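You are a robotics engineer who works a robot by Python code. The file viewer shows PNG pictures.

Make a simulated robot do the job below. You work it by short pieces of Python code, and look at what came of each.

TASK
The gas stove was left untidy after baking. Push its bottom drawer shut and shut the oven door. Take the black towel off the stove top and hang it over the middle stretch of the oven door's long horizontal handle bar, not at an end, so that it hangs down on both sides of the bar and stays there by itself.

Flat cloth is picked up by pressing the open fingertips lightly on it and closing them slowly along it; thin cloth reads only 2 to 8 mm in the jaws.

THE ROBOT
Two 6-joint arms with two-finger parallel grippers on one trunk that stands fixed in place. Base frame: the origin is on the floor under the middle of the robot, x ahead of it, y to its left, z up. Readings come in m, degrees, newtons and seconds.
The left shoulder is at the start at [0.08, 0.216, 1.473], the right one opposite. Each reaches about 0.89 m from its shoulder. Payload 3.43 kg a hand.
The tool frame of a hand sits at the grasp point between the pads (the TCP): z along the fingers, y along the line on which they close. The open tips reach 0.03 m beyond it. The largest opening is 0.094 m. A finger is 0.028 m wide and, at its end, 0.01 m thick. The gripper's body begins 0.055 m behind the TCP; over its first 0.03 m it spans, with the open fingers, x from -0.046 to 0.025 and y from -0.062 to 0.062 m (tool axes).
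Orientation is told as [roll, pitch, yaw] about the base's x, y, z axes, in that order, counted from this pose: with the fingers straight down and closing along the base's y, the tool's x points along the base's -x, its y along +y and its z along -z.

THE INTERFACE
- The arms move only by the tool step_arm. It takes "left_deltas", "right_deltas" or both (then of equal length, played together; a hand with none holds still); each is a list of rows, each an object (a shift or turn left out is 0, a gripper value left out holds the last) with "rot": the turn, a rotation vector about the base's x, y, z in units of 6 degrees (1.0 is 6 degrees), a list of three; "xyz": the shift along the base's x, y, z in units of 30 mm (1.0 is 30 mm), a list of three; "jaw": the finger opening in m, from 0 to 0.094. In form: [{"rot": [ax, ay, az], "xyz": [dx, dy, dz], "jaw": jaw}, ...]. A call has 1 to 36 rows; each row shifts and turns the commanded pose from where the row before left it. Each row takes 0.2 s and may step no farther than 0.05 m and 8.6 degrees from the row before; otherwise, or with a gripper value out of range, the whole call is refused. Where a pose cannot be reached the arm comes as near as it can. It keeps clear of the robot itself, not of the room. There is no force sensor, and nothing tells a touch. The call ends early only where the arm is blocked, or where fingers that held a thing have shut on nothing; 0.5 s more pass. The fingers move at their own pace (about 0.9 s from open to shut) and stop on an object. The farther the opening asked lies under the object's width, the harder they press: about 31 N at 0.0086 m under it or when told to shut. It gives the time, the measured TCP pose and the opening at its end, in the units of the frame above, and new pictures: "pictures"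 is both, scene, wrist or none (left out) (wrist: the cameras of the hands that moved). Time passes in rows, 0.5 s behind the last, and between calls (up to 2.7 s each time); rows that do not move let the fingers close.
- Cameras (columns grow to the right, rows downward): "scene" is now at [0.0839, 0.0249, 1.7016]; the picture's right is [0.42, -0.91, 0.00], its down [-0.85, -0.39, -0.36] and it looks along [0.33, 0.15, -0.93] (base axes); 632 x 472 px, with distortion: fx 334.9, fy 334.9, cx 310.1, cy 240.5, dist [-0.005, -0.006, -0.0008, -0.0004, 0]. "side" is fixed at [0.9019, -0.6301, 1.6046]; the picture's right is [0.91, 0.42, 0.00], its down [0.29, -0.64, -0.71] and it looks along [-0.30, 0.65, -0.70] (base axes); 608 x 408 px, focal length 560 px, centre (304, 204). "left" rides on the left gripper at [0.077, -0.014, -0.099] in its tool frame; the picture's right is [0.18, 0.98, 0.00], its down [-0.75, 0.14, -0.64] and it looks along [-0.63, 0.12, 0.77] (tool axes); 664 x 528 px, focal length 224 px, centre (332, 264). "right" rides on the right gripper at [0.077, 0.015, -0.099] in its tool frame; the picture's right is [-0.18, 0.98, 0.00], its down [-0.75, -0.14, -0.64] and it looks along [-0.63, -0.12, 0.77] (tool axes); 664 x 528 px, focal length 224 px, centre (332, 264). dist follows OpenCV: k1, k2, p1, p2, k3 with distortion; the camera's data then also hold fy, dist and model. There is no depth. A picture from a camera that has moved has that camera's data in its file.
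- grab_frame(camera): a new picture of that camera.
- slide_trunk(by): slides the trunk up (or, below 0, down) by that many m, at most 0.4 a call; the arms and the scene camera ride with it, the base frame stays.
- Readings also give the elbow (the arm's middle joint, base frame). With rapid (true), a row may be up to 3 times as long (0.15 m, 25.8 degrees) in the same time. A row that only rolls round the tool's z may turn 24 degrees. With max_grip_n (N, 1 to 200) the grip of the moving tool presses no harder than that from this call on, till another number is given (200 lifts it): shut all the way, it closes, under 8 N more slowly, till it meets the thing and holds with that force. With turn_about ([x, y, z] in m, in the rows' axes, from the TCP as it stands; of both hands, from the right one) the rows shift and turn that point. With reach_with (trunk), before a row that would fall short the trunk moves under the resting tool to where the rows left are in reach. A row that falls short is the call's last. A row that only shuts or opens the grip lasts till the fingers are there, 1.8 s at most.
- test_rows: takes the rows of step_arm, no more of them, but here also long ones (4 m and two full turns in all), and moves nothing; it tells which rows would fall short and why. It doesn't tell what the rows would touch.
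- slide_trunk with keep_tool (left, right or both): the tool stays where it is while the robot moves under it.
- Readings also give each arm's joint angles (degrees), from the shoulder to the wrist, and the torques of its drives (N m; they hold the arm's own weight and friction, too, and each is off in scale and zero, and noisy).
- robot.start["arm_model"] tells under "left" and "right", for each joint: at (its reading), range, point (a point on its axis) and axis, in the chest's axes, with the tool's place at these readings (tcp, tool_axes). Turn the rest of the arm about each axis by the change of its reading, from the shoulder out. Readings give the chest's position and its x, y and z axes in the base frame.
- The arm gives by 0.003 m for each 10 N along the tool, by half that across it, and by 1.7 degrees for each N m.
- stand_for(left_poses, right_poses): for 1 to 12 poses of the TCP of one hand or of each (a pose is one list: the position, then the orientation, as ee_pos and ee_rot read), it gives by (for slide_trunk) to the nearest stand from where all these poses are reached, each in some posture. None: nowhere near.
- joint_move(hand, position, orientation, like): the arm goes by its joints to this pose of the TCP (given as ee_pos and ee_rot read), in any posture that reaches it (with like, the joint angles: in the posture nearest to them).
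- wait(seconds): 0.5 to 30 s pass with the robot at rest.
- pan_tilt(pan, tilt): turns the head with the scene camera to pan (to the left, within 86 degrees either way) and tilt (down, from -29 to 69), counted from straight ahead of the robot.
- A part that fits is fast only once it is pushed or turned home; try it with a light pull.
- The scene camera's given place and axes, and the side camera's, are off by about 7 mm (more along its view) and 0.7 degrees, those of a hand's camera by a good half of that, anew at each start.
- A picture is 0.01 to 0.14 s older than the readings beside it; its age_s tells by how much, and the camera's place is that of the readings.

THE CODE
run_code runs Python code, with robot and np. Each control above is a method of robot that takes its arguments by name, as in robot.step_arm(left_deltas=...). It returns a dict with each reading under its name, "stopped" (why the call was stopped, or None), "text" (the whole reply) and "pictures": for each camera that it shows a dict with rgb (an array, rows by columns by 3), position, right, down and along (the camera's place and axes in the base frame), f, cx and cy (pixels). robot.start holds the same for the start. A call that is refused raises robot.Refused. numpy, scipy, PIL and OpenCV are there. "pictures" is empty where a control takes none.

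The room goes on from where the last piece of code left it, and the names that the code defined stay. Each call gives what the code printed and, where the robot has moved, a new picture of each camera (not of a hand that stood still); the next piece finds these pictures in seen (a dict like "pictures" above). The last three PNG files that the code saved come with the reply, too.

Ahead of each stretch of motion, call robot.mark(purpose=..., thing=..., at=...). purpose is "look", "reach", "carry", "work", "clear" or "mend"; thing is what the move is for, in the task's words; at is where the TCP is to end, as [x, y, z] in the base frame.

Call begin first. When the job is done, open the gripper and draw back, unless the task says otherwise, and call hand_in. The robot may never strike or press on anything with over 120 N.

Request:
begin()

```text
The code runs in /workdir/runs/start0.
time_s: 0.0
left_ee_pos: [0.4982, 0.3991, 1.0406]
left_ee_rot: [0.1, -0.2, 0.0]
left_opening: 0.0938
left_joint angles: [23.7, 19.0, 0.0, 96.3, 0.0, -115.2, -23.7]
left_joint torques: [-0.52, 13.36, 0.32, 6.55, 0.04, 0.12, 0.01]
left_elbow: [0.2206, 0.2776, 1.143]
right_ee_pos: [0.6377, 0.0145, 1.1247]
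right_ee_rot: [0.0, 0.0, 0.1]
right_opening: 0.0939
right_joint angles: [-22.4, 47.6, 0.0, 62.5, 0.0, -110.0, 22.3]
right_joint torques: [1.15, 21.06, 0.29, 9.07, -0.22, -0.05, 0.24]
right_elbow: [0.3502, -0.1032, 1.2532]
trunk travel left (down, up): [-0.805, 0.035]
chest position: [0.0003, -0.0005, 1.4729]
chest axes: [[1.0, 0.0, -0.0003], [0.0, 1.0, -0.0001], [0.0003, 0.0001, 1.0]]
head pan, tilt: [24.9, 68.8]
at 0 s; pictures: scene, right, left, side
```

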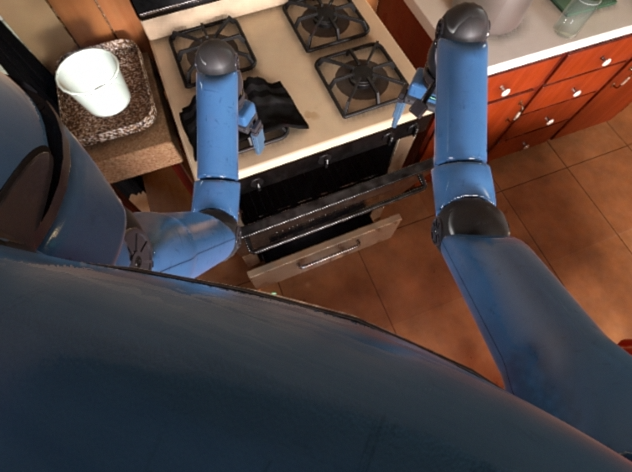

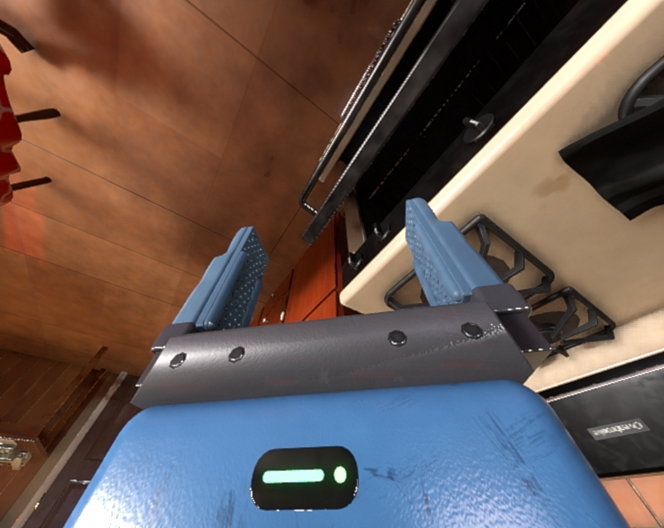

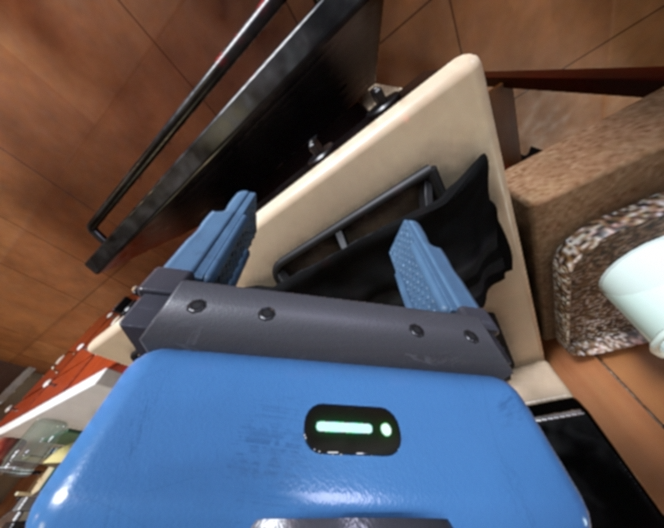

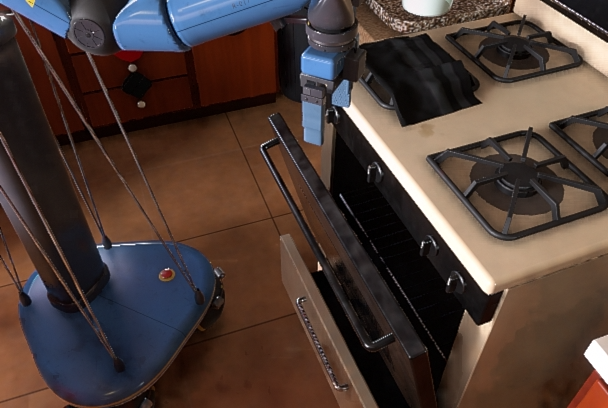

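```python
import json, cv2
from PIL import Image
S=robot.start
for k,v in S.items():
    if k not in('pictures',): print(k, v)
P0=S['pictures']
for c,p in P0.items():
    print(c,{k:v for k,v in p.items() if k!='rgb'})
def save(p,name,box=None,s=2):
    im=Image.fromarray(p['rgb'])
    if box: im=im.crop(box)
    im=im.resize((int(im.width*s),int(im.height*s)),Image.LANCZOS); im.save(name)
save(P0['scene'],'scene.png',(100,0,520,320),3)
save(P0['side'],'side.png',None,2.5)
```

```text
stopped None
text time_s: 0.0
left_ee_pos: [0.4982, 0.3991, 1.0406]
left_ee_rot: [0.1, -0.2, 0.0]
left_opening: 0.0938
left_joint angles: [23.7, 19.0, 0.0, 96.3, 0.0, -115.2, -23.7]
left_joint torques: [-0.52, 13.36, 0.32, 6.55, 0.04, 0.12, 0.01]
left_elbow: [0.2206, 0.2776, 1.143]
right_ee_pos: [0.6377, 0.0145, 1.1247]
right_ee_rot: [0.0, 0.0, 0.1]
right_opening: 0.0939
right_joint angles: [-22.4, 47.6, 0.0, 62.5, 0.0, -110.0, 22.3]
right_joint torques: [1.15, 21.06, 0.29, 9.07, -0.22, -0.05, 0.24]
right_elbow: [0.3502, -0.1032, 1.2532]
trunk travel left (down, up): [-0.805, 0.035]
chest position: [0.0003, -0.0005, 1.4729]
chest axes: [[1.0, 0.0, -0.0003], [0.0, 1.0, -0.0001], [0.0003, 0.0001, 1.0]]
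head pan, tilt: [24.9, 68.8]
time_s 0.0
left_ee_pos [0.4982, 0.3991, 1.0406]
left_ee_rot [0.1, -0.2, 0.0]
left_opening 0.0938
left_joint angles [23.7, 19.0, 0.0, 96.3, 0.0, -115.2, -23.7]
left_joint torques [-0.52, 13.36, 0.32, 6.55, 0.04, 0.12, 0.01]
left_elbow [0.2206, 0.2776, 1.143]
right_ee_pos [0.6377, 0.0145, 1.1247]
right_ee_rot [0.0, 0.0, 0.1]
right_opening 0.0939
right_joint angles [-22.4, 47.6, 0.0, 62.5, 0.0, -110.0, 22.3]
right_joint torques [1.15, 21.06, 0.29, 9.07, -0.22, -0.05, 0.24]
right_elbow [0.3502, -0.1032, 1.2532]
trunk travel left (down, up) [-0.805, 0.035]
chest position [0.0003, -0.0005, 1.4729]
chest axes [[1.0, 0.0, -0.0003], [0.0, 1.0, -0.0001], [0.0003, 0.0001, 1.0]]
head pan, tilt [24.9, 68.8]
arm_model {'left': {'at': [23.73, 19.04, 0.0, 96.34, 0.0, -115.17, -23.73], 'range': [[-107.0, 107.0], [-66.0, 124.0], [0.0, 0.0], [2.0, 147.0], [-164.0, 164.0], [-115.0, 115.0], [-172.0, 172.0]], 'point': [[0.0795, 0.2155, 0.1021], [0.0796, 0.2155, 0.0003], [0.1121, 0.2298, -0.1025], [0.2199, 0.2772, -0.3302], [0.3185, 0.3205, -0.3201], [0.4971, 0.399, -0.2275], [0.4973, 0.3991, -0.2975]], 'axis': [[-0.0003, -0.0001, 1.0], [0.4024, -0.9155, 0.0], [0.0, 0.0, 0.0], [0.4024, -0.9155, 0.0], [-0.827, -0.3635, -0.4289], [0.4024, -0.9155, 0.0], [-0.0036, -0.0016, 1.0]], 'slides': [False, False, False, False, False, False, False], 'tcp': [0.4978, 0.3993, -0.4325], 'tool_axes': [[-1.0, 0.0, -0.0036], [0.0, 1.0, 0.0016], [0.0036, 0.0016, -1.0]]}, 'right': {'at': [-22.4, 47.58, 0.0, 62.45, -0.04, -110.03, 22.28], 'range': [[-107.0, 107.0], [-66.0, 124.0], [0.0, 0.0], [2.0, 147.0], [-164.0, 164.0], [-115.0, 115.0], [-172.0, 172.0]], 'point': [[0.0795, -0.2158, 0.1021], [0.0796, -0.2158, 0.0002], [0.1538, -0.1852, -0.0731], [0.3501, -0.1043, -0.2169], [0.4501, -0.063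, -0.2168], [0.6376, 0.0143, -0.1428], [0.6376, 0.0142, -0.2128]], 'axis': [[0.0003, 0.0001, -1.0], [0.3811, -0.9245, 0.0], [0.0, 0.0, 0.0], [0.3811, -0.9245, 0.0], [0.8685, 0.358, 0.3428], [0.3809, -0.9246, 0.0007], [0.0006, -0.0005, -1.0]], 'slides': [False, False, False, False, False, False, False], 'tcp': [0.6377, 0.0142, -0.3478], 'tool_axes': [[-1.0, -0.0019, -0.0006], [-0.0019, 1.0, -0.0005], [0.0006, -0.0005, -1.0]]}}
scene {'position': array([0.0839, 0.0249, 1.7016]), 'right': array([ 0.4208, -0.9072,  0.    ]), 'down': array([-0.8456, -0.3922, -0.3621]), 'along': array([ 0.3284,  0.1524, -0.9322]), 'f': 334.9, 'cx': 310.1, 'cy': 240.5, 'fy': 334.9, 'dist': array([-0.005 , -0.006 , -0.0008, -0.0004,  0.    ]), 'model': 'radial', 'age_s': 0.121}
right {'position': array([0.5602, 0.029 , 1.2241]), 'right': array([0.1814, 0.9834, 0.0012]), 'down': array([ 0.7545, -0.14  ,  0.6412]), 'along': array([ 0.6307, -0.1154, -0.7673]), 'f': 224.0, 'cx': 332.0, 'cy': 264.0, 'age_s': 0.119}
left {'position': array([0.4216, 0.3851, 1.1388]), 'right': array([-0.1813,  0.9834,  0.0016]), 'down': array([0.7516, 0.1375, 0.6451]), 'along': array([ 0.6342,  0.1182, -0.7641]), 'f': 224.0, 'cx': 332.0, 'cy': 264.0, 'age_s': 0.112}
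side {'position': array([ 0.9019, -0.6301,  1.6046]), 'right': array([0.9074, 0.4202, 0.    ]), 'down': array([ 0.2946, -0.6362, -0.713 ]), 'along': array([-0.2996,  0.647 , -0.7011]), 'f': 560.5, 'cx': 304.0, 'cy': 204.0, 'age_s': 0.136}
at 0 s; pictures: scene.png, side.png
```

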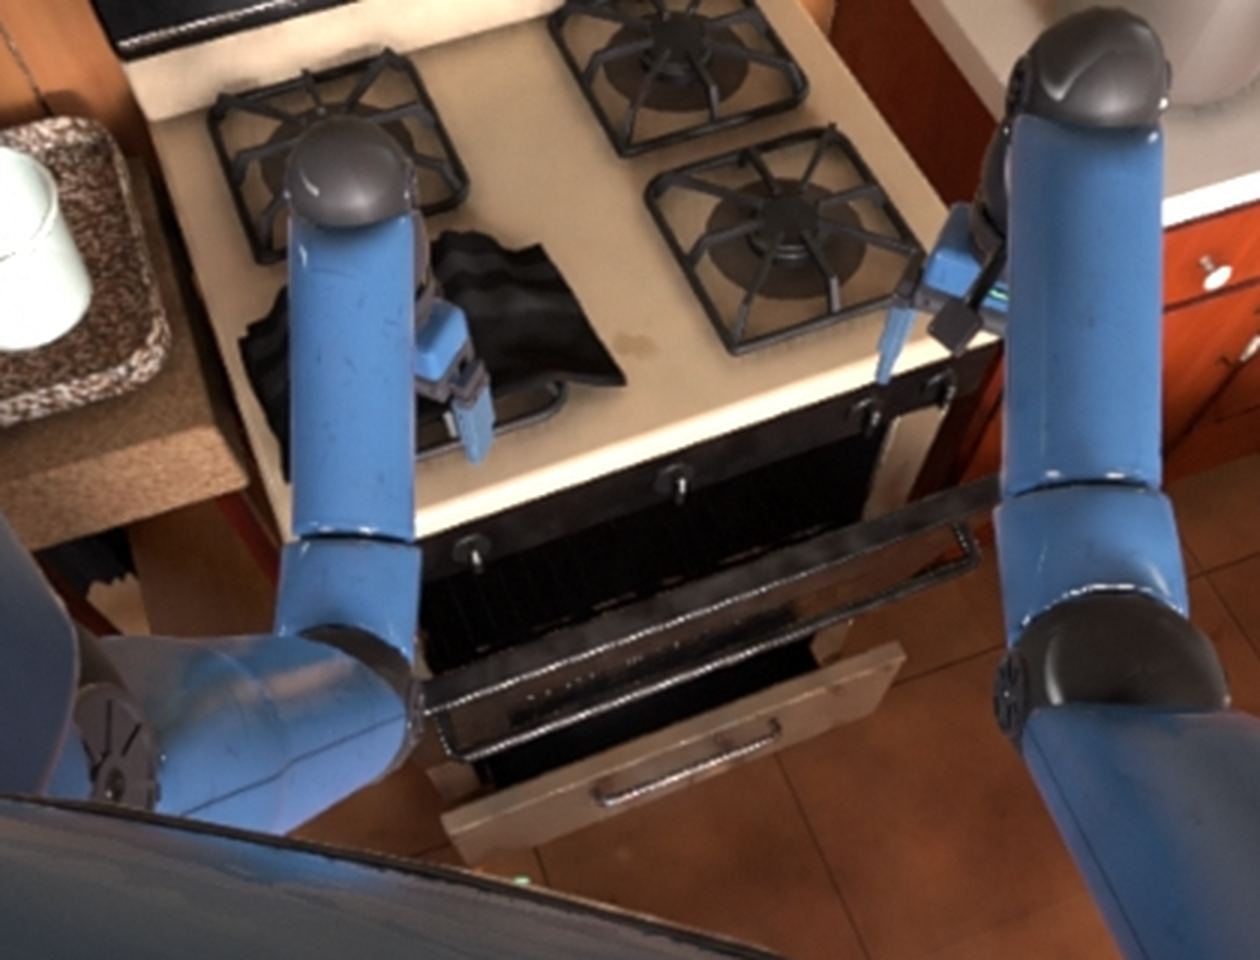

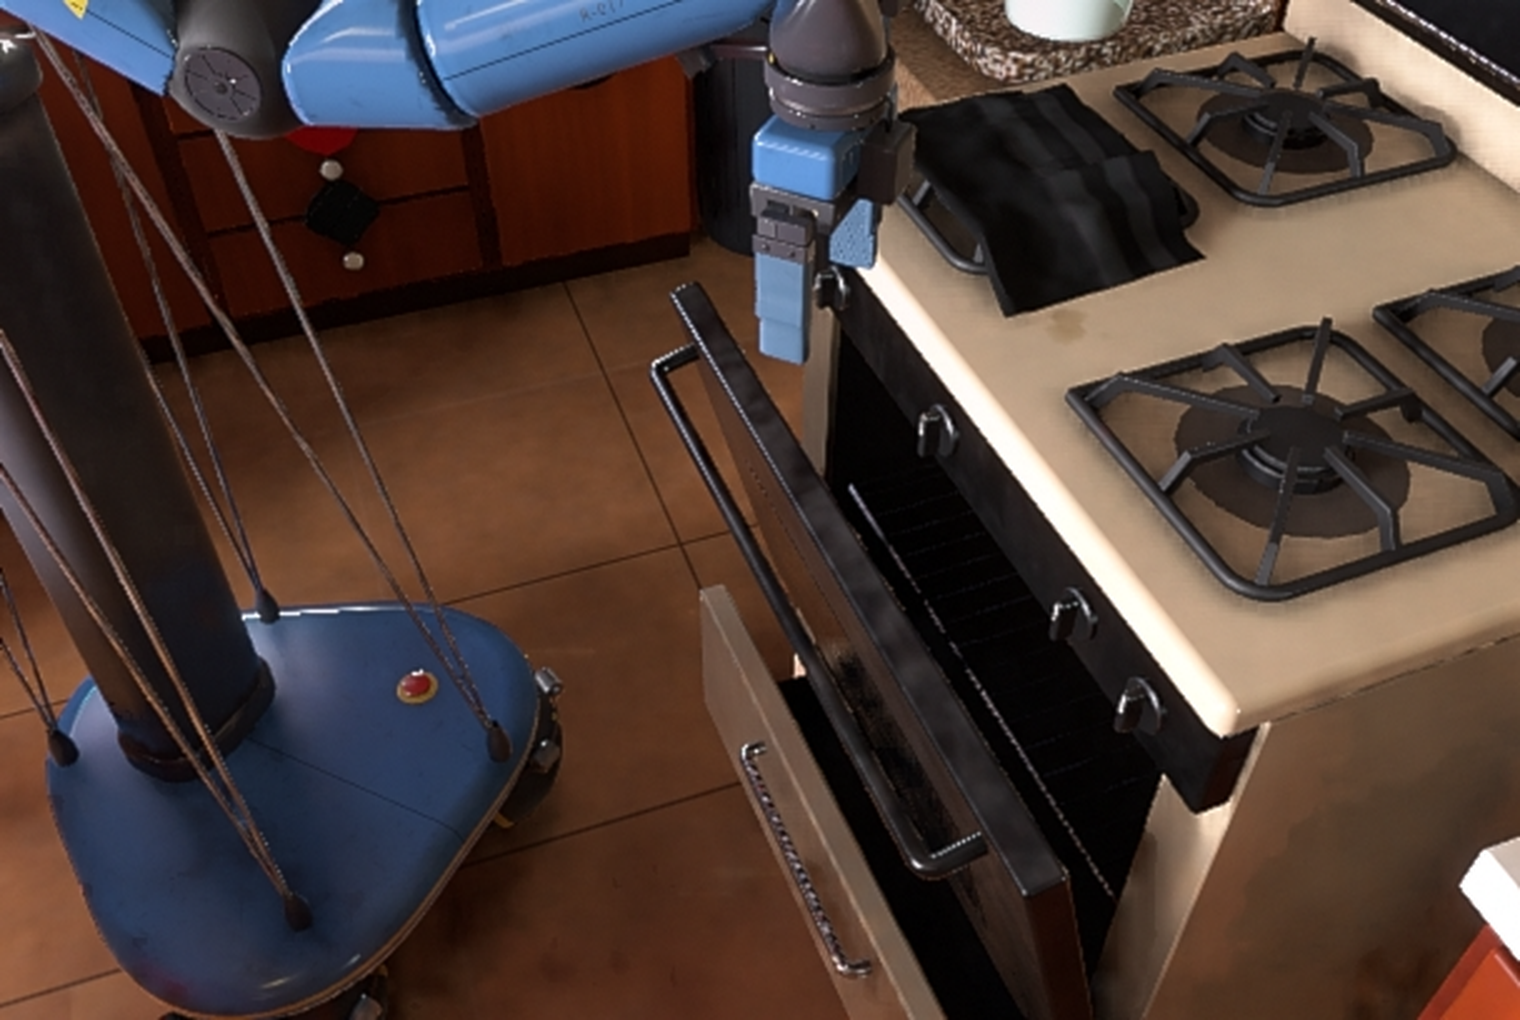

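```python
def ray(p,uv):
    x=(uv[0]-p['cx'])/p['f']; y=(uv[1]-p['cy'])/p.get('fy',p['f'])
    if 'dist' in p:
        K=np.array([[p['f'],0,p['cx']],[0,p['fy'],p['cy']],[0,0,1]])
        x,y=cv2.undistortPoints(np.array([[uv]],float),K,np.array(p['dist']))[0,0]
    d=x*p['right']+y*p['down']+p['along']; return np.array(p['position']),d/np.linalg.norm(d)
def proj(p,X):
    d=np.array(X)-p['position']; c=np.array([d@p['right'],d@p['down'],d@p['along']])
    if 'dist' in p:
        K=np.array([[p['f'],0,p['cx']],[0,p['fy'],p['cy']],[0,0,1]])
        return cv2.projectPoints(c.reshape(1,3),np.zeros(3),np.zeros(3),K,np.array(p['dist']))[0][0,0]
    return np.array([p['cx']+p['f']*c[0]/c[2],p['cy']+p['f']*c[1]/c[2]])
def tri(*obs):
    A=np.zeros((3,3));b=np.zeros(3)
    for p,uv in obs:
        o,d=ray(p,uv);M=np.eye(3)-np.outer(d,d);A+=M;b+=M@o
    X=np.linalg.solve(A,b)
    return X.round(4),[ (proj(p,X)-uv).round(1).tolist() for p,uv in obs]
def onz(p,uv,z):
    o,d=ray(p,uv);return (o+d*(z-o[2])/d[2]).round(4)
def gsave(p,name,box=None,s=3,g=0.6,grid=20,pts=None):
    a=(255*(p['rgb']/255.)**g).astype(np.uint8)
    if box is None: box=(0,0,a.shape[1],a.shape[0])
    im=Image.fromarray(a).crop(box); im=im.resize((int(im.width*s),int(im.height*s)),Image.BICUBIC)
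    a=np.array(im).copy()
    if grid:
        for x in range((box[0]//grid+1)*grid,box[2],grid):
            X=int((x+.5-box[0])*s); cv2.line(a,(X,0),(X,8),(0,255,0),1); cv2.putText(a,str(x),(X-12,20),0,0.35,(0,255,0),1)
            for y in range((box[1]//grid+1)*grid,box[3],grid):
                cv2.circle(a,(X,int((y+.5-box[1])*s)),1,(0,255,0),-1)
        for y in range((box[1]//grid+1)*grid,box[3],grid):
            Y=int((y+.5-box[1])*s); cv2.line(a,(0,Y),(8,Y),(0,255,0),1); cv2.putText(a,str(y),(10,Y+4),0,0.35,(0,255,0),1)
    if pts is not None:
        for X in pts:
            u=proj(p,X); 
            if abs(u).max()<5000: cv2.circle(a,(int((u[0]+.5-box[0])*s),int((u[1]+.5-box[1])*s)),3,(255,0,255),1)
    Image.fromarray(a).save(name)
gsave(P0['left'],'l.png',(40,0,560,380),2.8)
gsave(P0['right'],'r.png',(260,0,664,380),3)
gsave(P0['scene'],'s.png',(160,50,460,310),4.5)
```

```text
at 0 s; pictures: l.png, r.png, s.png
```

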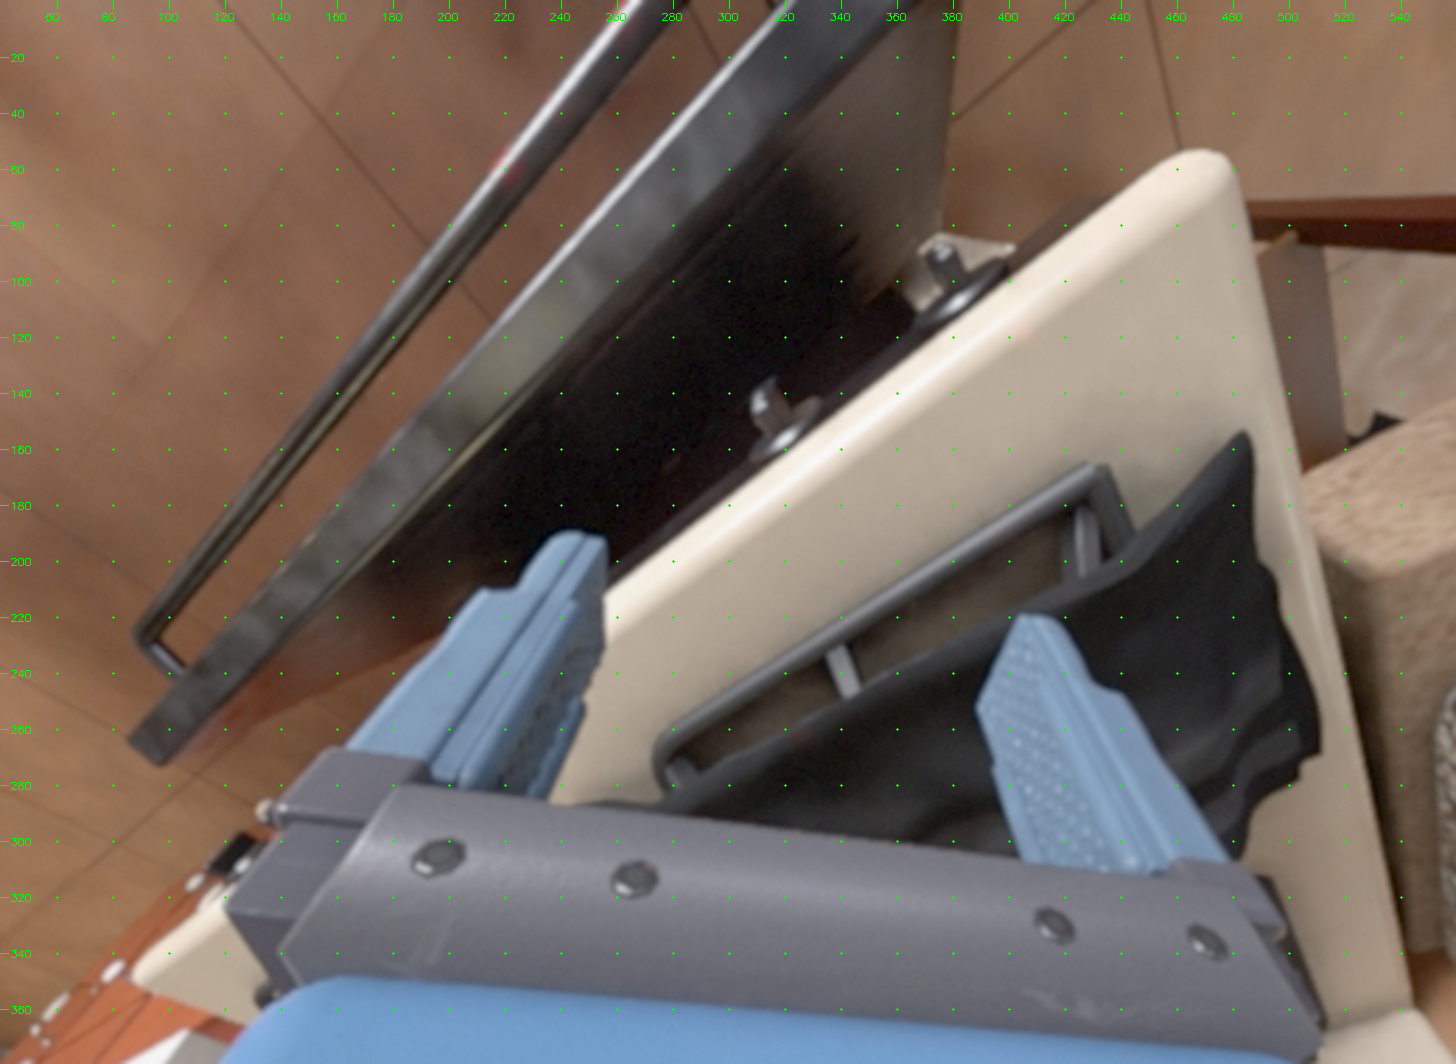

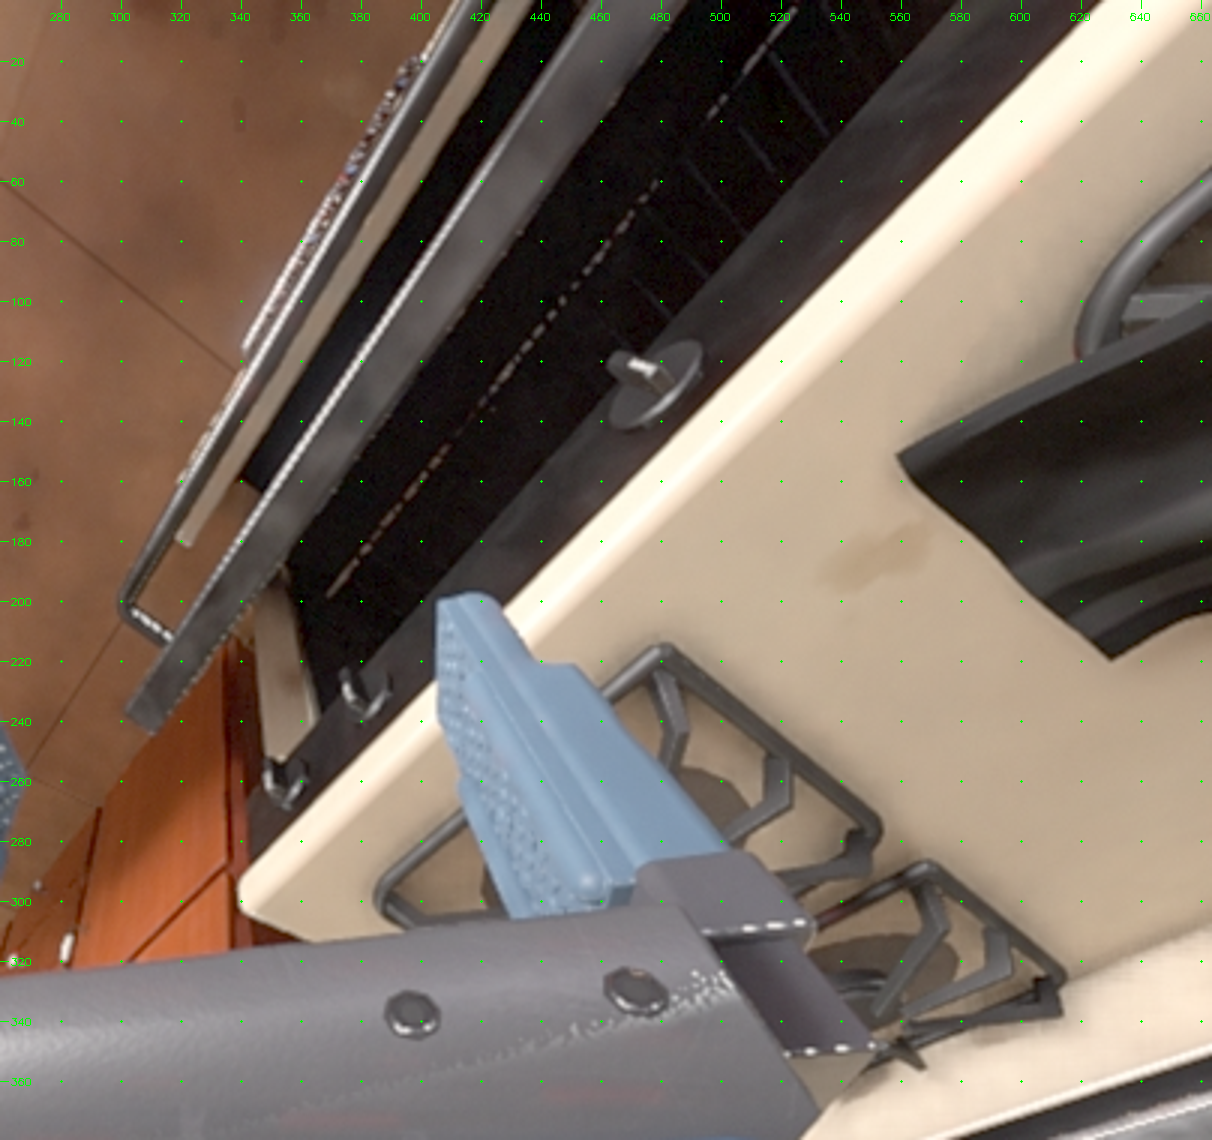

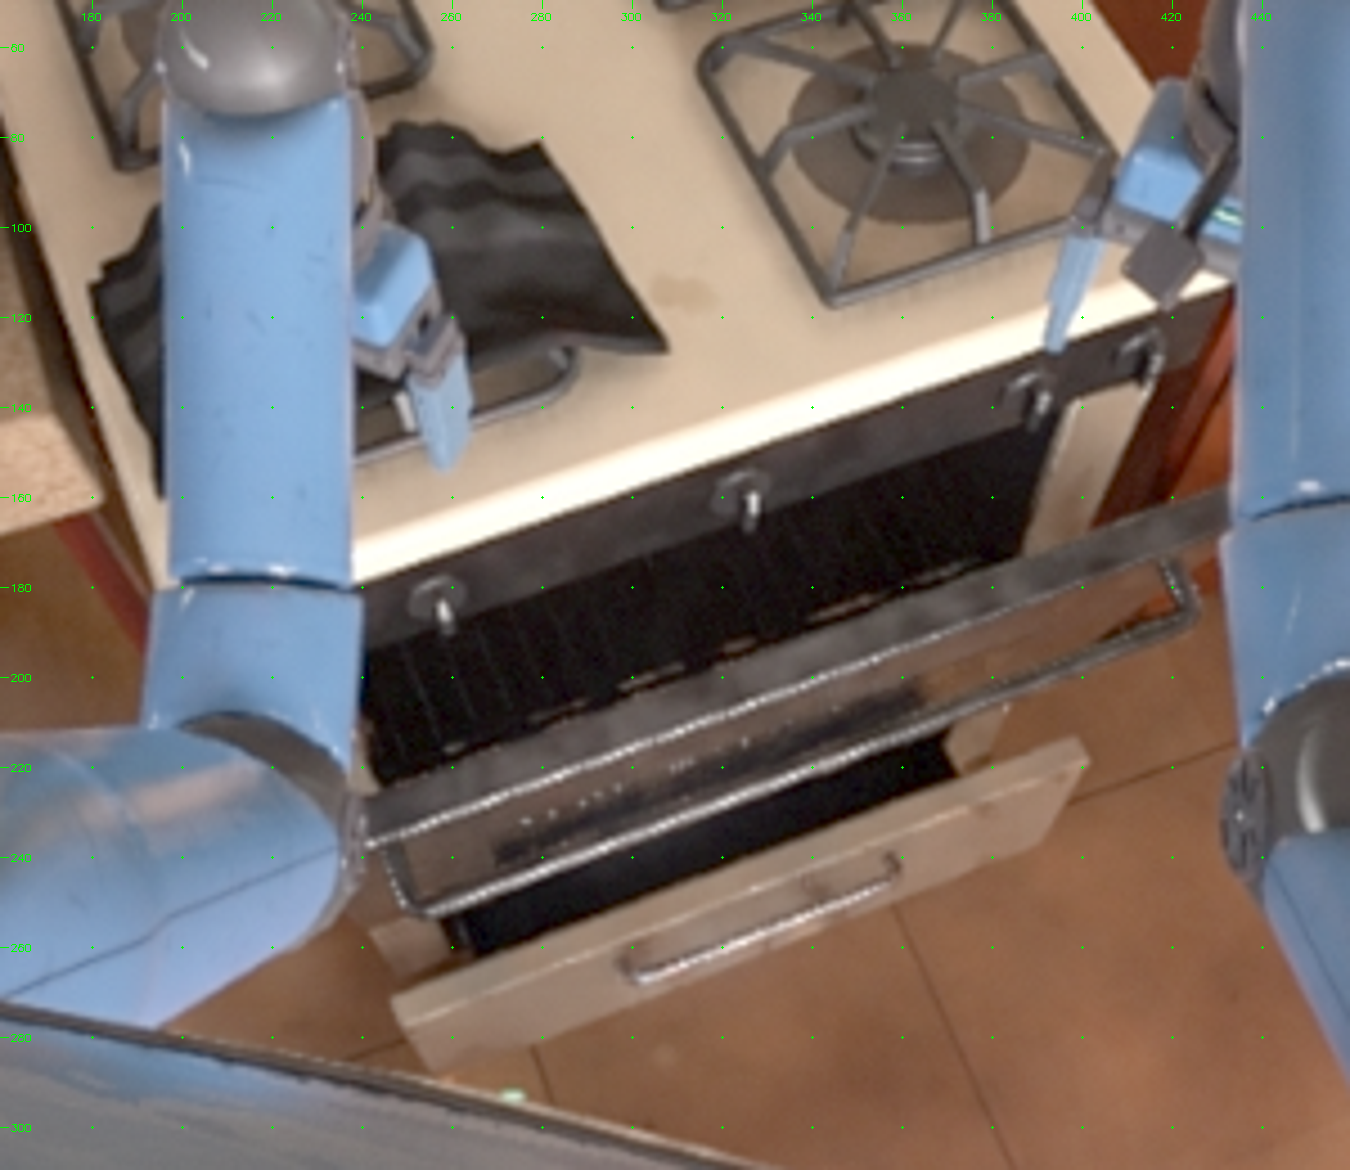

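```python
gsave(P0['side'],'d1.png',(240,90,520,408),4,0.5)
gsave(P0['side'],'d2.png',(330,10,530,160),6,0.5)
sc,sd,L,R=P0['scene'],P0['side'],P0['left'],P0['right']
print('towel FR',tri((sc,(308,127.5)),(sd,(402,126)),(R,(558,151.5))))
print('towel BR',tri((sc,(280,81)),(sd,(481.5,103)),(R,(630,219.5))))
print('door handle R corner',tri((sc,(424,185)),(sd,(371,347)),(R,(301.5,202)),(L,(90,227))))
print('door handle L corner',tri((sc,(252.5,252)),(sd,(263,147))))
print('door top R outer',tri((sd,(410,358)),(R,(301,237)),(L,(85,264))))
print('door top R inner',tri((sd,(427,351)),(R,(311,244)),(L,(97,273))))
print('drawer L top outer',tri((sc,(246.5,272)),(sd,(280,236))))
print('drawer handle L',tri((sc,(300,266.5)),(sd,(298,300))))
print('drawer handle R',tri((sc,(359,243.5)),(sd,(336.5,388))))
print('drawer R top outer',tri((sc,(401.5,218)),(R,(318,180))))
print('stove top FR',tri((sd,(493,289)),(R,(340,298)),(L,(87,347))))
print('knob mid',tri((sc,(326,161)),(sd,(372,172)),(R,(472,123))))
print('grate FL corner of right front',tri((sc,(344,116)),(sd,(428,159)),(R,(481,216))))
```

```text
towel FR (array([0.6892, 0.3122, 0.901 ]), [[0.1, -0.4], [-0.5, 0.9], [1.7, -0.4]])
towel BR (array([0.8209, 0.4717, 0.8985]), [[-0.0, -1.0], [-0.4, 0.3], [-0.6, -1.2]])
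door handle R corner (array([ 0.7778, -0.0859,  0.708 ]), [[1.6, 1.4], [-3.1, -1.8], [0.1, 0.3], [5.0, 3.4]])
door handle L corner (array([0.3293, 0.3431, 0.6996]), [[-0.8, -1.9], [-2.2, 1.3]])
door top R outer (array([ 0.8521, -0.1053,  0.7473]), [[-3.2, 0.1], [-0.6, 0.6], [2.7, 1.5]])
door top R inner (array([ 0.8736, -0.0847,  0.7528]), [[-4.0, 0.4], [-0.7, 0.5], [3.1, 2.1]])
drawer L top outer (array([0.328 , 0.4435, 0.2717]), [[0.8, 1.8], [2.3, -1.4]])
drawer handle L (array([0.4687, 0.2559, 0.2328]), [[-0.3, -0.7], [-1.0, 0.6]])
drawer handle R (array([0.6826, 0.0494, 0.2337]), [[0.1, 0.3], [0.6, -0.3]])
drawer R top outer (array([ 0.8848, -0.0884,  0.2494]), [[0.6, 0.1], [0.6, -0.3]])
stove top FR (array([ 0.9388, -0.0263,  0.8938]), [[-5.7, 0.2], [-1.8, 2.7], [5.5, 0.6]])
knob mid (array([0.6554, 0.2351, 0.8217]), [[0.1, -0.1], [-1.7, 1.3], [2.5, 1.4]])
grate FL corner of right front (array([0.7689, 0.2307, 0.9042]), [[0.1, 0.2], [0.2, -0.0], [0.3, -0.1]])
at 0 s; pictures: d1.png, d2.png
```

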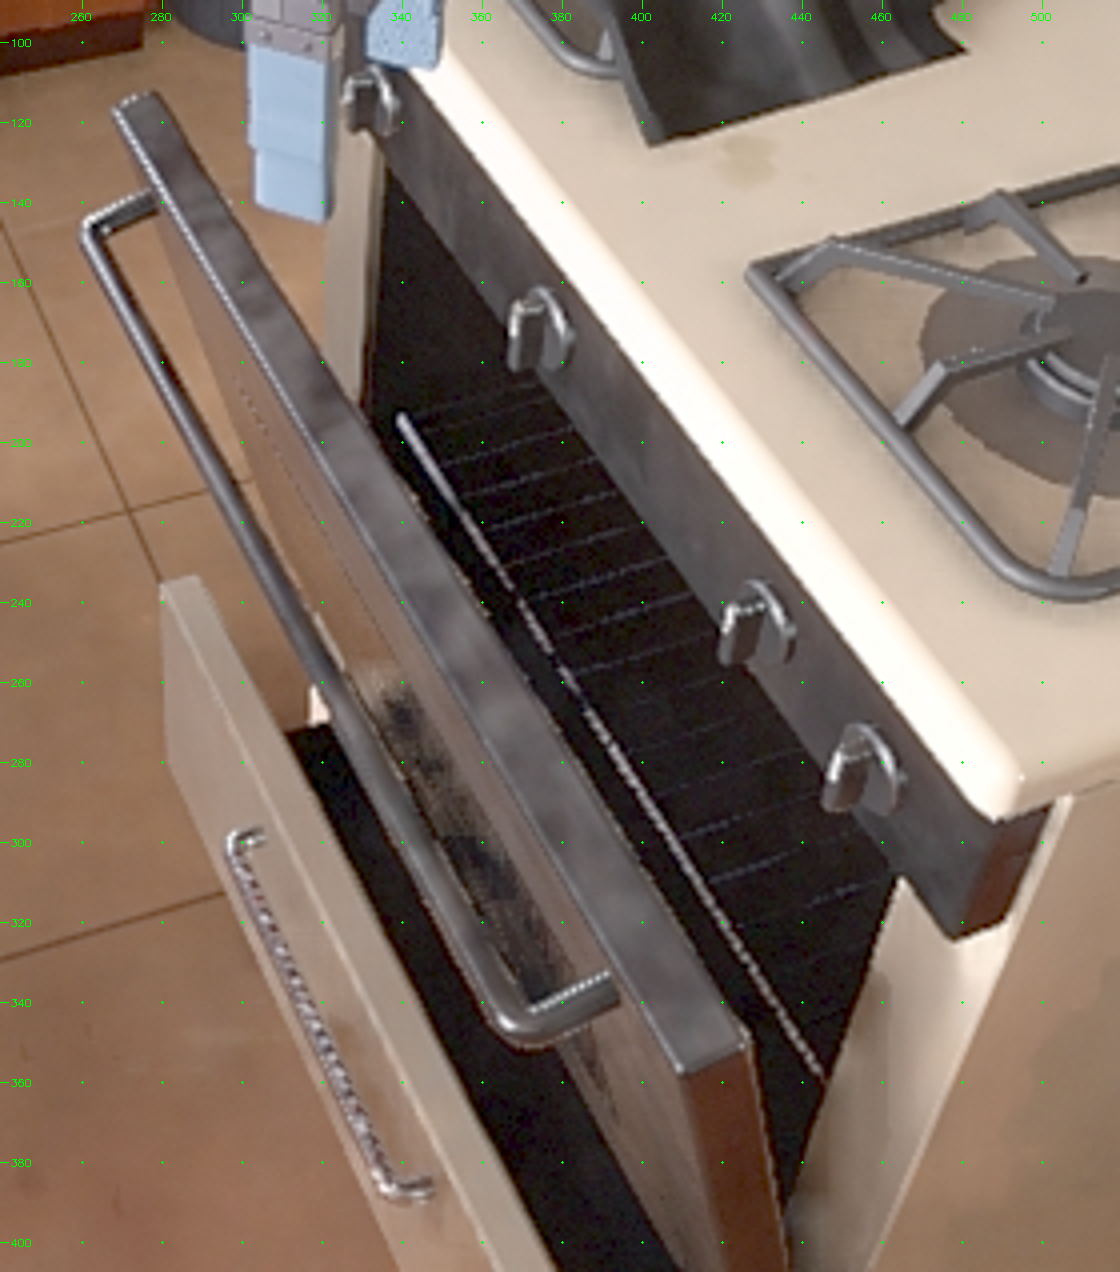

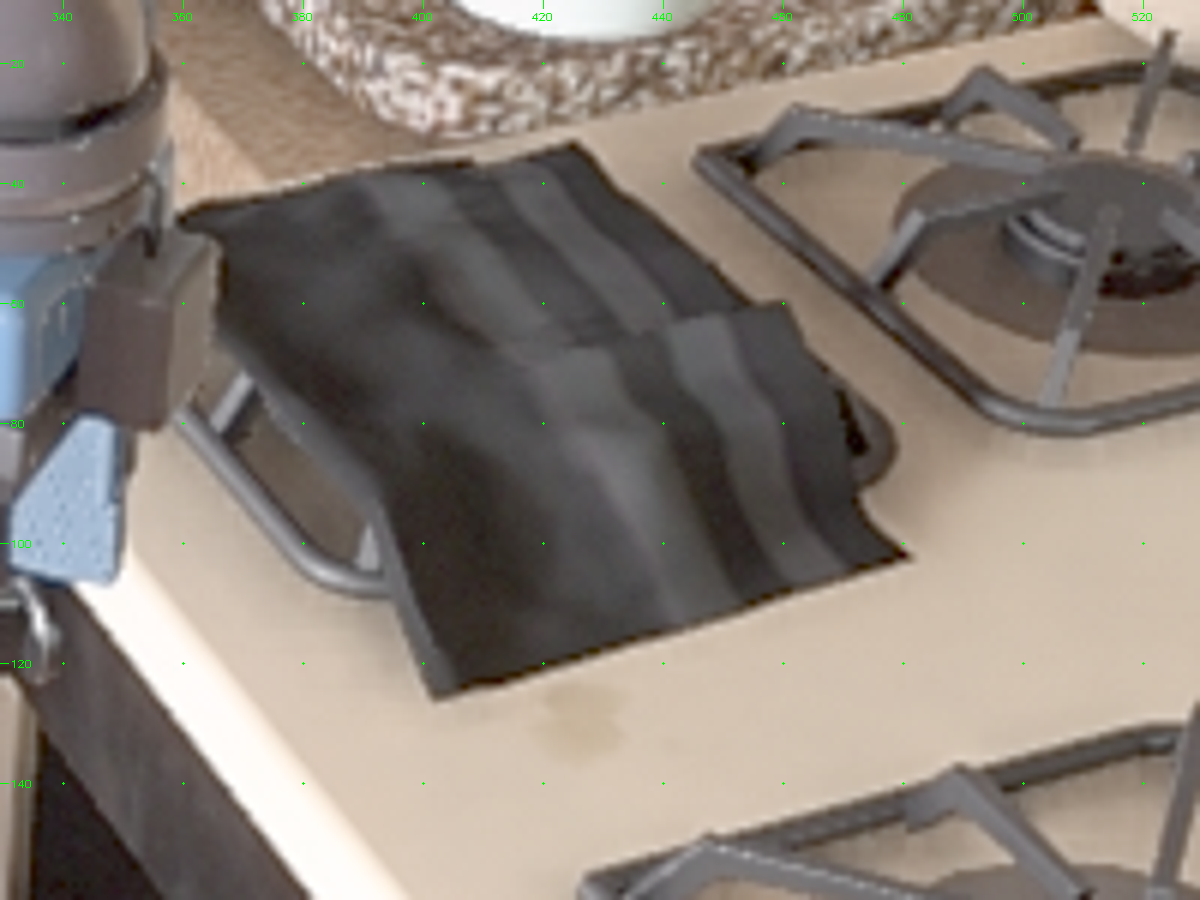

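```python
gsave(P0['scene'],'s1.png',(340,100,440,250),8,0.6,10)
gsave(P0['scene'],'s2.png',(225,190,345,300),9,0.6,10)
gsave(P0['right'],'r1.png',(285,140,415,320),7,0.6,10)
```

```text
at 0 s; pictures: s1.png, s2.png, r1.png
```

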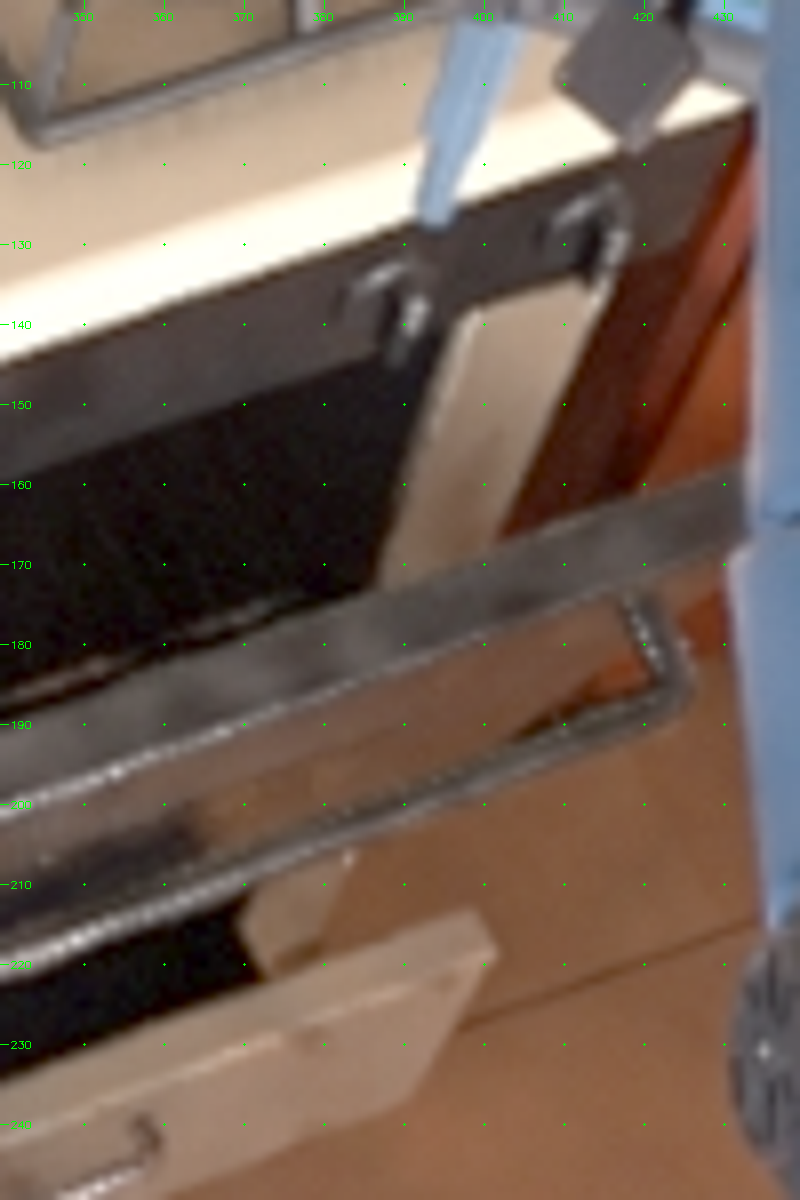

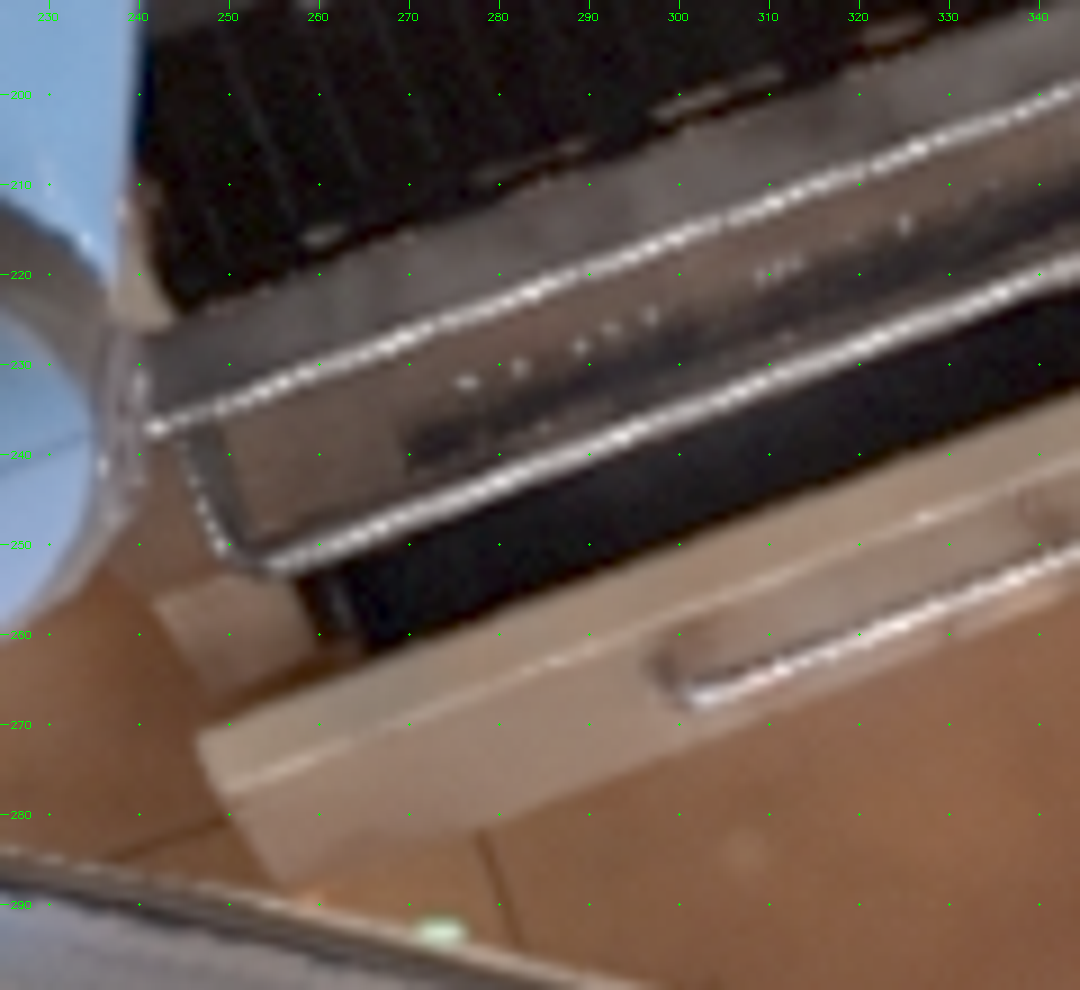

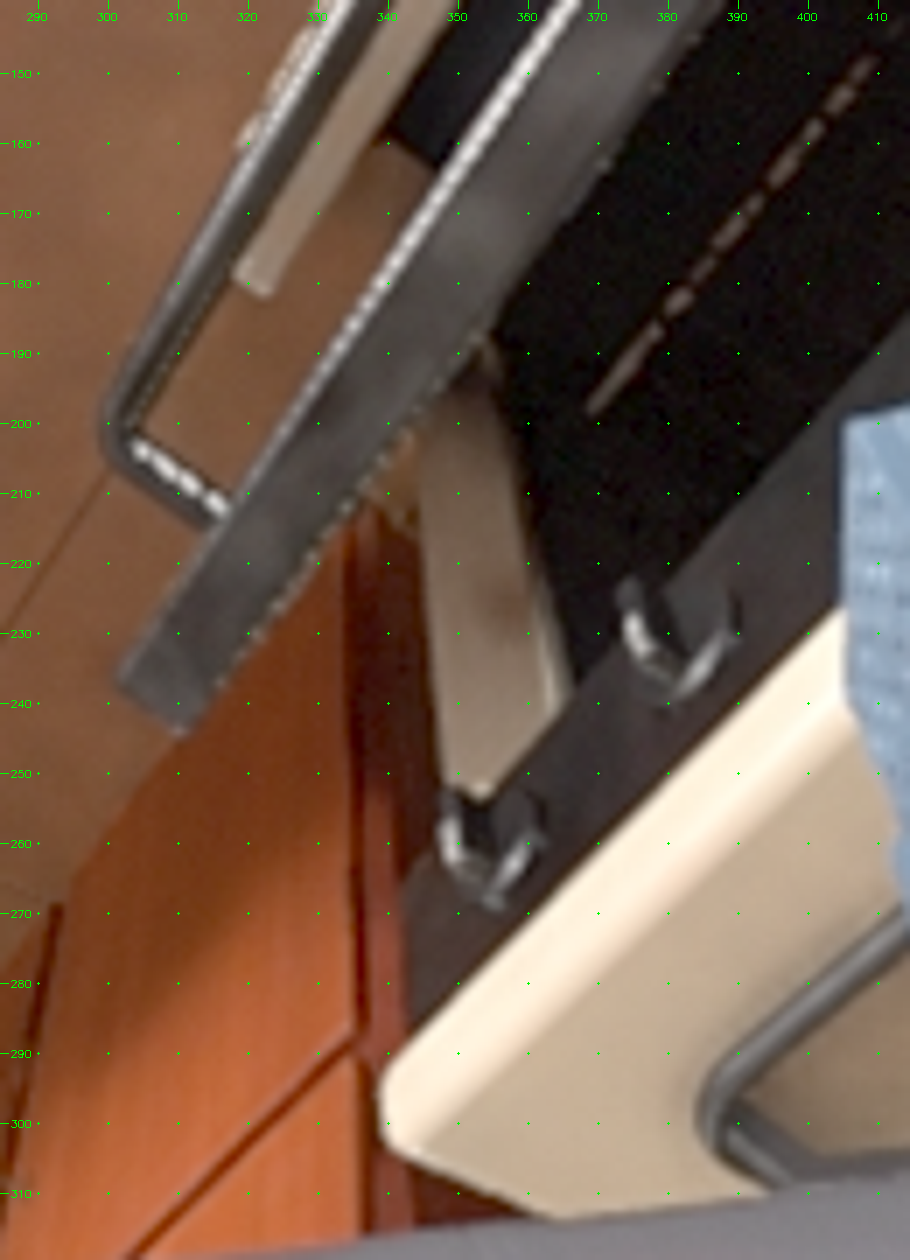

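```python
from scipy.optimize import least_squares
from scipy.spatial.transform import Rotation as Rot
for c in P0: P0[c]['cam']=c
OBS=[]
def ob(names,*views):
    # names: 3 parameter names, None = free for each view
    for p,uv in views:
        k=len(OBS)
        OBS.append((p,np.array(uv,float),[n if n is not None else f'_{k}_{i}' for i,n in enumerate(names)]))
def corr(p,e):
    q=dict(p); A=np.stack([p['right'],p['down'],p['along']],1)
    q['position']=p['position']+A@e[:3]; A2=A@Rot.from_rotvec(e[3:6]).as_matrix()
    q['right'],q['down'],q['along']=A2.T; return q
def fproj(p,X):
    d=X-p['position']; x,y,z=d@p['right'],d@p['down'],d@p['along']; x/=z;y/=z
    if 'dist' in p:
        k1,k2,p1,p2,k3=p['dist'];r2=x*x+y*y;f=1+k1*r2+k2*r2*r2
        x,y=x*f+2*p1*x*y+p2*(r2+2*x*x),y*f+p1*(r2+2*y*y)+2*p2*x*y
    return np.array([p['cx']+p['f']*x,p['cy']+p['f']*y])
CAMS=['scene','side','left','right']
SIG={'scene':[.005,.005,.008]+[np.radians(.5)]*3,'side':[.005,.005,.008]+[np.radians(.5)]*3,'left':[.003,.003,.004]+[np.radians(.3)]*3,'right':[.003,.003,.004]+[np.radians(.3)]*3}
PAR={};ERR={c:np.zeros(6) for c in CAMS};YAW=np.radians(46.3)
def B(s,d,z,yaw=None):
    y=YAW if yaw is None else yaw
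    return np.array([s*np.sin(y)+d*np.cos(y),-s*np.cos(y)+d*np.sin(y),z])
def SD(X):
    return np.array([X[0]*np.sin(YAW)-X[1]*np.cos(YAW),X[0]*np.cos(YAW)+X[1]*np.sin(YAW),X[2]])
def solve(verbose=True):
    global YAW
    names=[];init=[]
    for p,uv,ns in OBS:
        for i,n in enumerate(ns):
            if isinstance(n,str) and n not in names: names.append(n);init.append(PAR.get(n,[.35,.6,.65][i]))
    idx={n:i for i,n in enumerate(names)}
    x0=np.r_[np.concatenate([ERR[c] for c in CAMS]),YAW,init]
    def res(x):
        r=[];cache={}
        for p,uv,ns in OBS:
            if id(p) not in cache:
                j=CAMS.index(p['cam']);cache[id(p)]=corr(p,x[6*j:6*j+6])
            X=B(*[x[25+idx[n]] if isinstance(n,str) else n for n in ns],yaw=x[24])
            r.append((fproj(cache[id(p)],X)-uv)/0.8)
        for p,uv,X in KNOWN:
            j=CAMS.index(p['cam']); r.append((fproj(corr(p,x[6*j:6*j+6]),X)-uv)/1.5)
        for j,c in enumerate(CAMS): r.append(x[6*j:6*j+6]/SIG[c])
        return np.concatenate(r)
    o=least_squares(res,x0,loss='soft_l1',x_scale=0.01)
    cov=np.linalg.pinv(o.jac.T@o.jac);sdv=np.sqrt(np.diag(cov))
    for j,c in enumerate(CAMS): ERR[c]=o.x[6*j:6*j+6]
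    YAW=o.x[24]
    for n in names: PAR[n]=o.x[25+idx[n]]
    if verbose:
        print('yaw',np.degrees(YAW),np.degrees(sdv[24]))
        for c in CAMS: print(c,(ERR[c][:3]*1000).round(1),np.degrees(ERR[c][3:]).round(2))
        print('; '.join(f'{n}={PAR[n]:.4f}({sdv[25+idx[n]]*1000:.0f})' for n in names if n[0]!='_'))
        for k,(p,uv,ns) in enumerate(OBS):
            e=o.fun[2*k:2*k+2]*.8
            if abs(e).max()>1.3: print('resid',p['cam'],uv,ns,e.round(1))
KNOWN=[]
def pt(n): return (n+'_s',n+'_d',n+'_z')
ob(pt('tFR'),(sc,(308,127.5)),(sd,(402,126)),(R,(558,151.5)))
ob(pt('tBR'),(sc,(280,81)),(sd,(481.5,102.5)),(R,(630,219.5)))
ob(pt('tFL'),(L,(485,153.5)),(sd,(358,45)))
ob(('hR','h_d','h_z'),(sc,(425,186.5)),(sd,(369,348)),(R,(300,203)),(L,(89,227)))
ob(('hL','h_d','h_z'),(sc,(251.5,253)),(sd,(261.5,146.5)))
ob((None,'h_d','h_z'),(L,(271,2)),(R,(417,2)),(sc,(340,219.5)),(sd,(300,219)))
ob(('doR','do_d','do_z'),(sd,(409.5,358)),(R,(301,237)),(L,(85,264)))
ob(('doL','do_d','do_z'),(sd,(267.5,116)))
ob((None,'do_d','do_z'),(sc,(242,237)),(sc,(340,200.5)),(L,(318,2)),(R,(453,2)))
ob(('doR','di_d','di_z'),(sd,(427,351)),(R,(311,245)),(L,(97,273)))
ob(('doL','di_d','di_z'),(sd,(278,112)))
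ob((None,'di_d','di_z'),(sc,(246,224.5)),(sc,(402,167.5)),(R,(487,2)))
ob(('drL','dr_d','dr_z'),(sc,(249.5,278)),(sd,(279.5,236)))
ob(('drL','dri_d','dr_z'),(sc,(246.3,271.5)),(sd,(288.5,233.3)))
ob(('drR','dr_d','dr_z'),(sc,(401.7,218.3)),(R,(317.5,179.3)))
ob(('drR','dri_d','dr_z'),(sc,(399,213)),(R,(323,182.5)))
ob((None,'dri_d','dr_z'),(sd,(378,406)),(R,(436,2)))
ob(('drL','dr_d','drb_z'),(sc,(256,288)),(sd,(281,279)))
ob(('drR','dr_d','drb_z'),(sc,(390.5,237)))
ob(('dhL','dh_d','dh_z'),(sc,(300.5,267.5)),(sd,(297,300)))
ob(('dhR','dh_d','dh_z'),(sc,(359.5,244)),(sd,(336.5,389)))
ob(pt('g1'),(sc,(344,116.5)),(sd,(427.5,158)),(R,(481,216)))
ob(pt('stain'),(sc,(311,114.5)),(sd,(426,129.5)),(R,(551,185)))
ob(('frR','fr_d',None),(sc,(414.5,138)),(sc,(402,166)),(sc,(384,206)),(R,(348,251)),(R,(344.5,215)),(sd,(504,290)),(sd,(456,406)))
ob(('frI','fr_d',None),(sc,(394.5,140)),(sc,(385.5,172)),(R,(366,237)),(R,(356,194)),(sd,(464.5,309)),(sd,(436,393)))
ob(('frL','fr_d',None),(sc,(241.5,257)),(sc,(249,267)),(sd,(323,140)),(sd,(320.5,175)),(sd,(317,268)))
ob(('pR','p_d','pb_z'),(sd,(478,324.5)),(R,(342,266)),(sc,(425,130)))
ob((None,'p_d','pb_z'),(sd,(336,128)),(sd,(400,221)),(sc,(340,158.5)),(R,(413,186)),(sc,(242,193.5)))
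ob(('pR','p_d',None),(sd,(489,295)),(R,(343,285)))
solve()
```

```text
yaw 46.602232513275496 0.2280564582559341
scene [1.6 1.  2.4] [0.04 0.1  0.45]
side [-4.6  1.6 -0.7] [-0.05 -0.1  -0.28]
left [ 0.8  3.6 -2.1] [ 0.16  0.66 -0.07]
right [ 0.5 -1.2  2.2] [ 0.12 -0.07 -0.06]
tFR_s=0.2900(4); tFR_d=0.6911(4); tFR_z=0.9064(5); tBR_s=0.2762(4); tBR_d=0.8937(6); tBR_z=0.9054(6); tFL_s=-0.0443(7); tFL_d=0.7022(8); tFL_z=0.9158(9); hR=0.6279(5); h_d=0.4679(3); h_z=0.7028(6); hL=0.0039(5); doR=0.6919(5); do_d=0.5095(3); do_z=0.7426(6); doL=-0.0624(7); di_d=0.5414(3); di_z=0.7500(6); drL=-0.0621(7); dr_d=0.5297(5); dr_z=0.2723(12); dri_d=0.5615(5); drR=0.6938(7); drb_z=0.0481(15); dhL=0.1675(6); dh_d=0.4981(5); dh_z=0.2361(12); dhR=0.4665(6); g1_s=0.4003(4); g1_d=0.6863(4); g1_z=0.9099(5); stain_s=0.3162(4); stain_d=0.7326(5); stain_z=0.9044(5); frR=0.6940(5); fr_d=0.6670(4); frI=0.6245(5); frL=-0.0649(8); pR=0.6928(5); p_d=0.6359(4); pb_z=0.7744(6)
resid side [358.  45.] ['tFL_s', 'tFL_d', 'tFL_z'] [-16.9   0.5]
resid right [453.   2.] ['_25_0', 'do_d', 'do_z'] [3.2 0.7]
resid scene [394.5 140. ] ['frI', 'fr_d', '_63_2'] [3.5 0.3]
resid right [366. 237.] ['frI', 'fr_d', '_65_2'] [-1.7  0.1]
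resid side [436. 393.] ['frI', 'fr_d', '_68_2'] [-1.6 -0.3]
resid side [323. 140.] ['frL', 'fr_d', '_71_2'] [-1.3 -0. ]
resid side [400. 221.] ['_78_0', 'p_d', 'pb_z'] [ 1.6 -0.7]
at 0 s; pictures: none, as the robot has not moved
```

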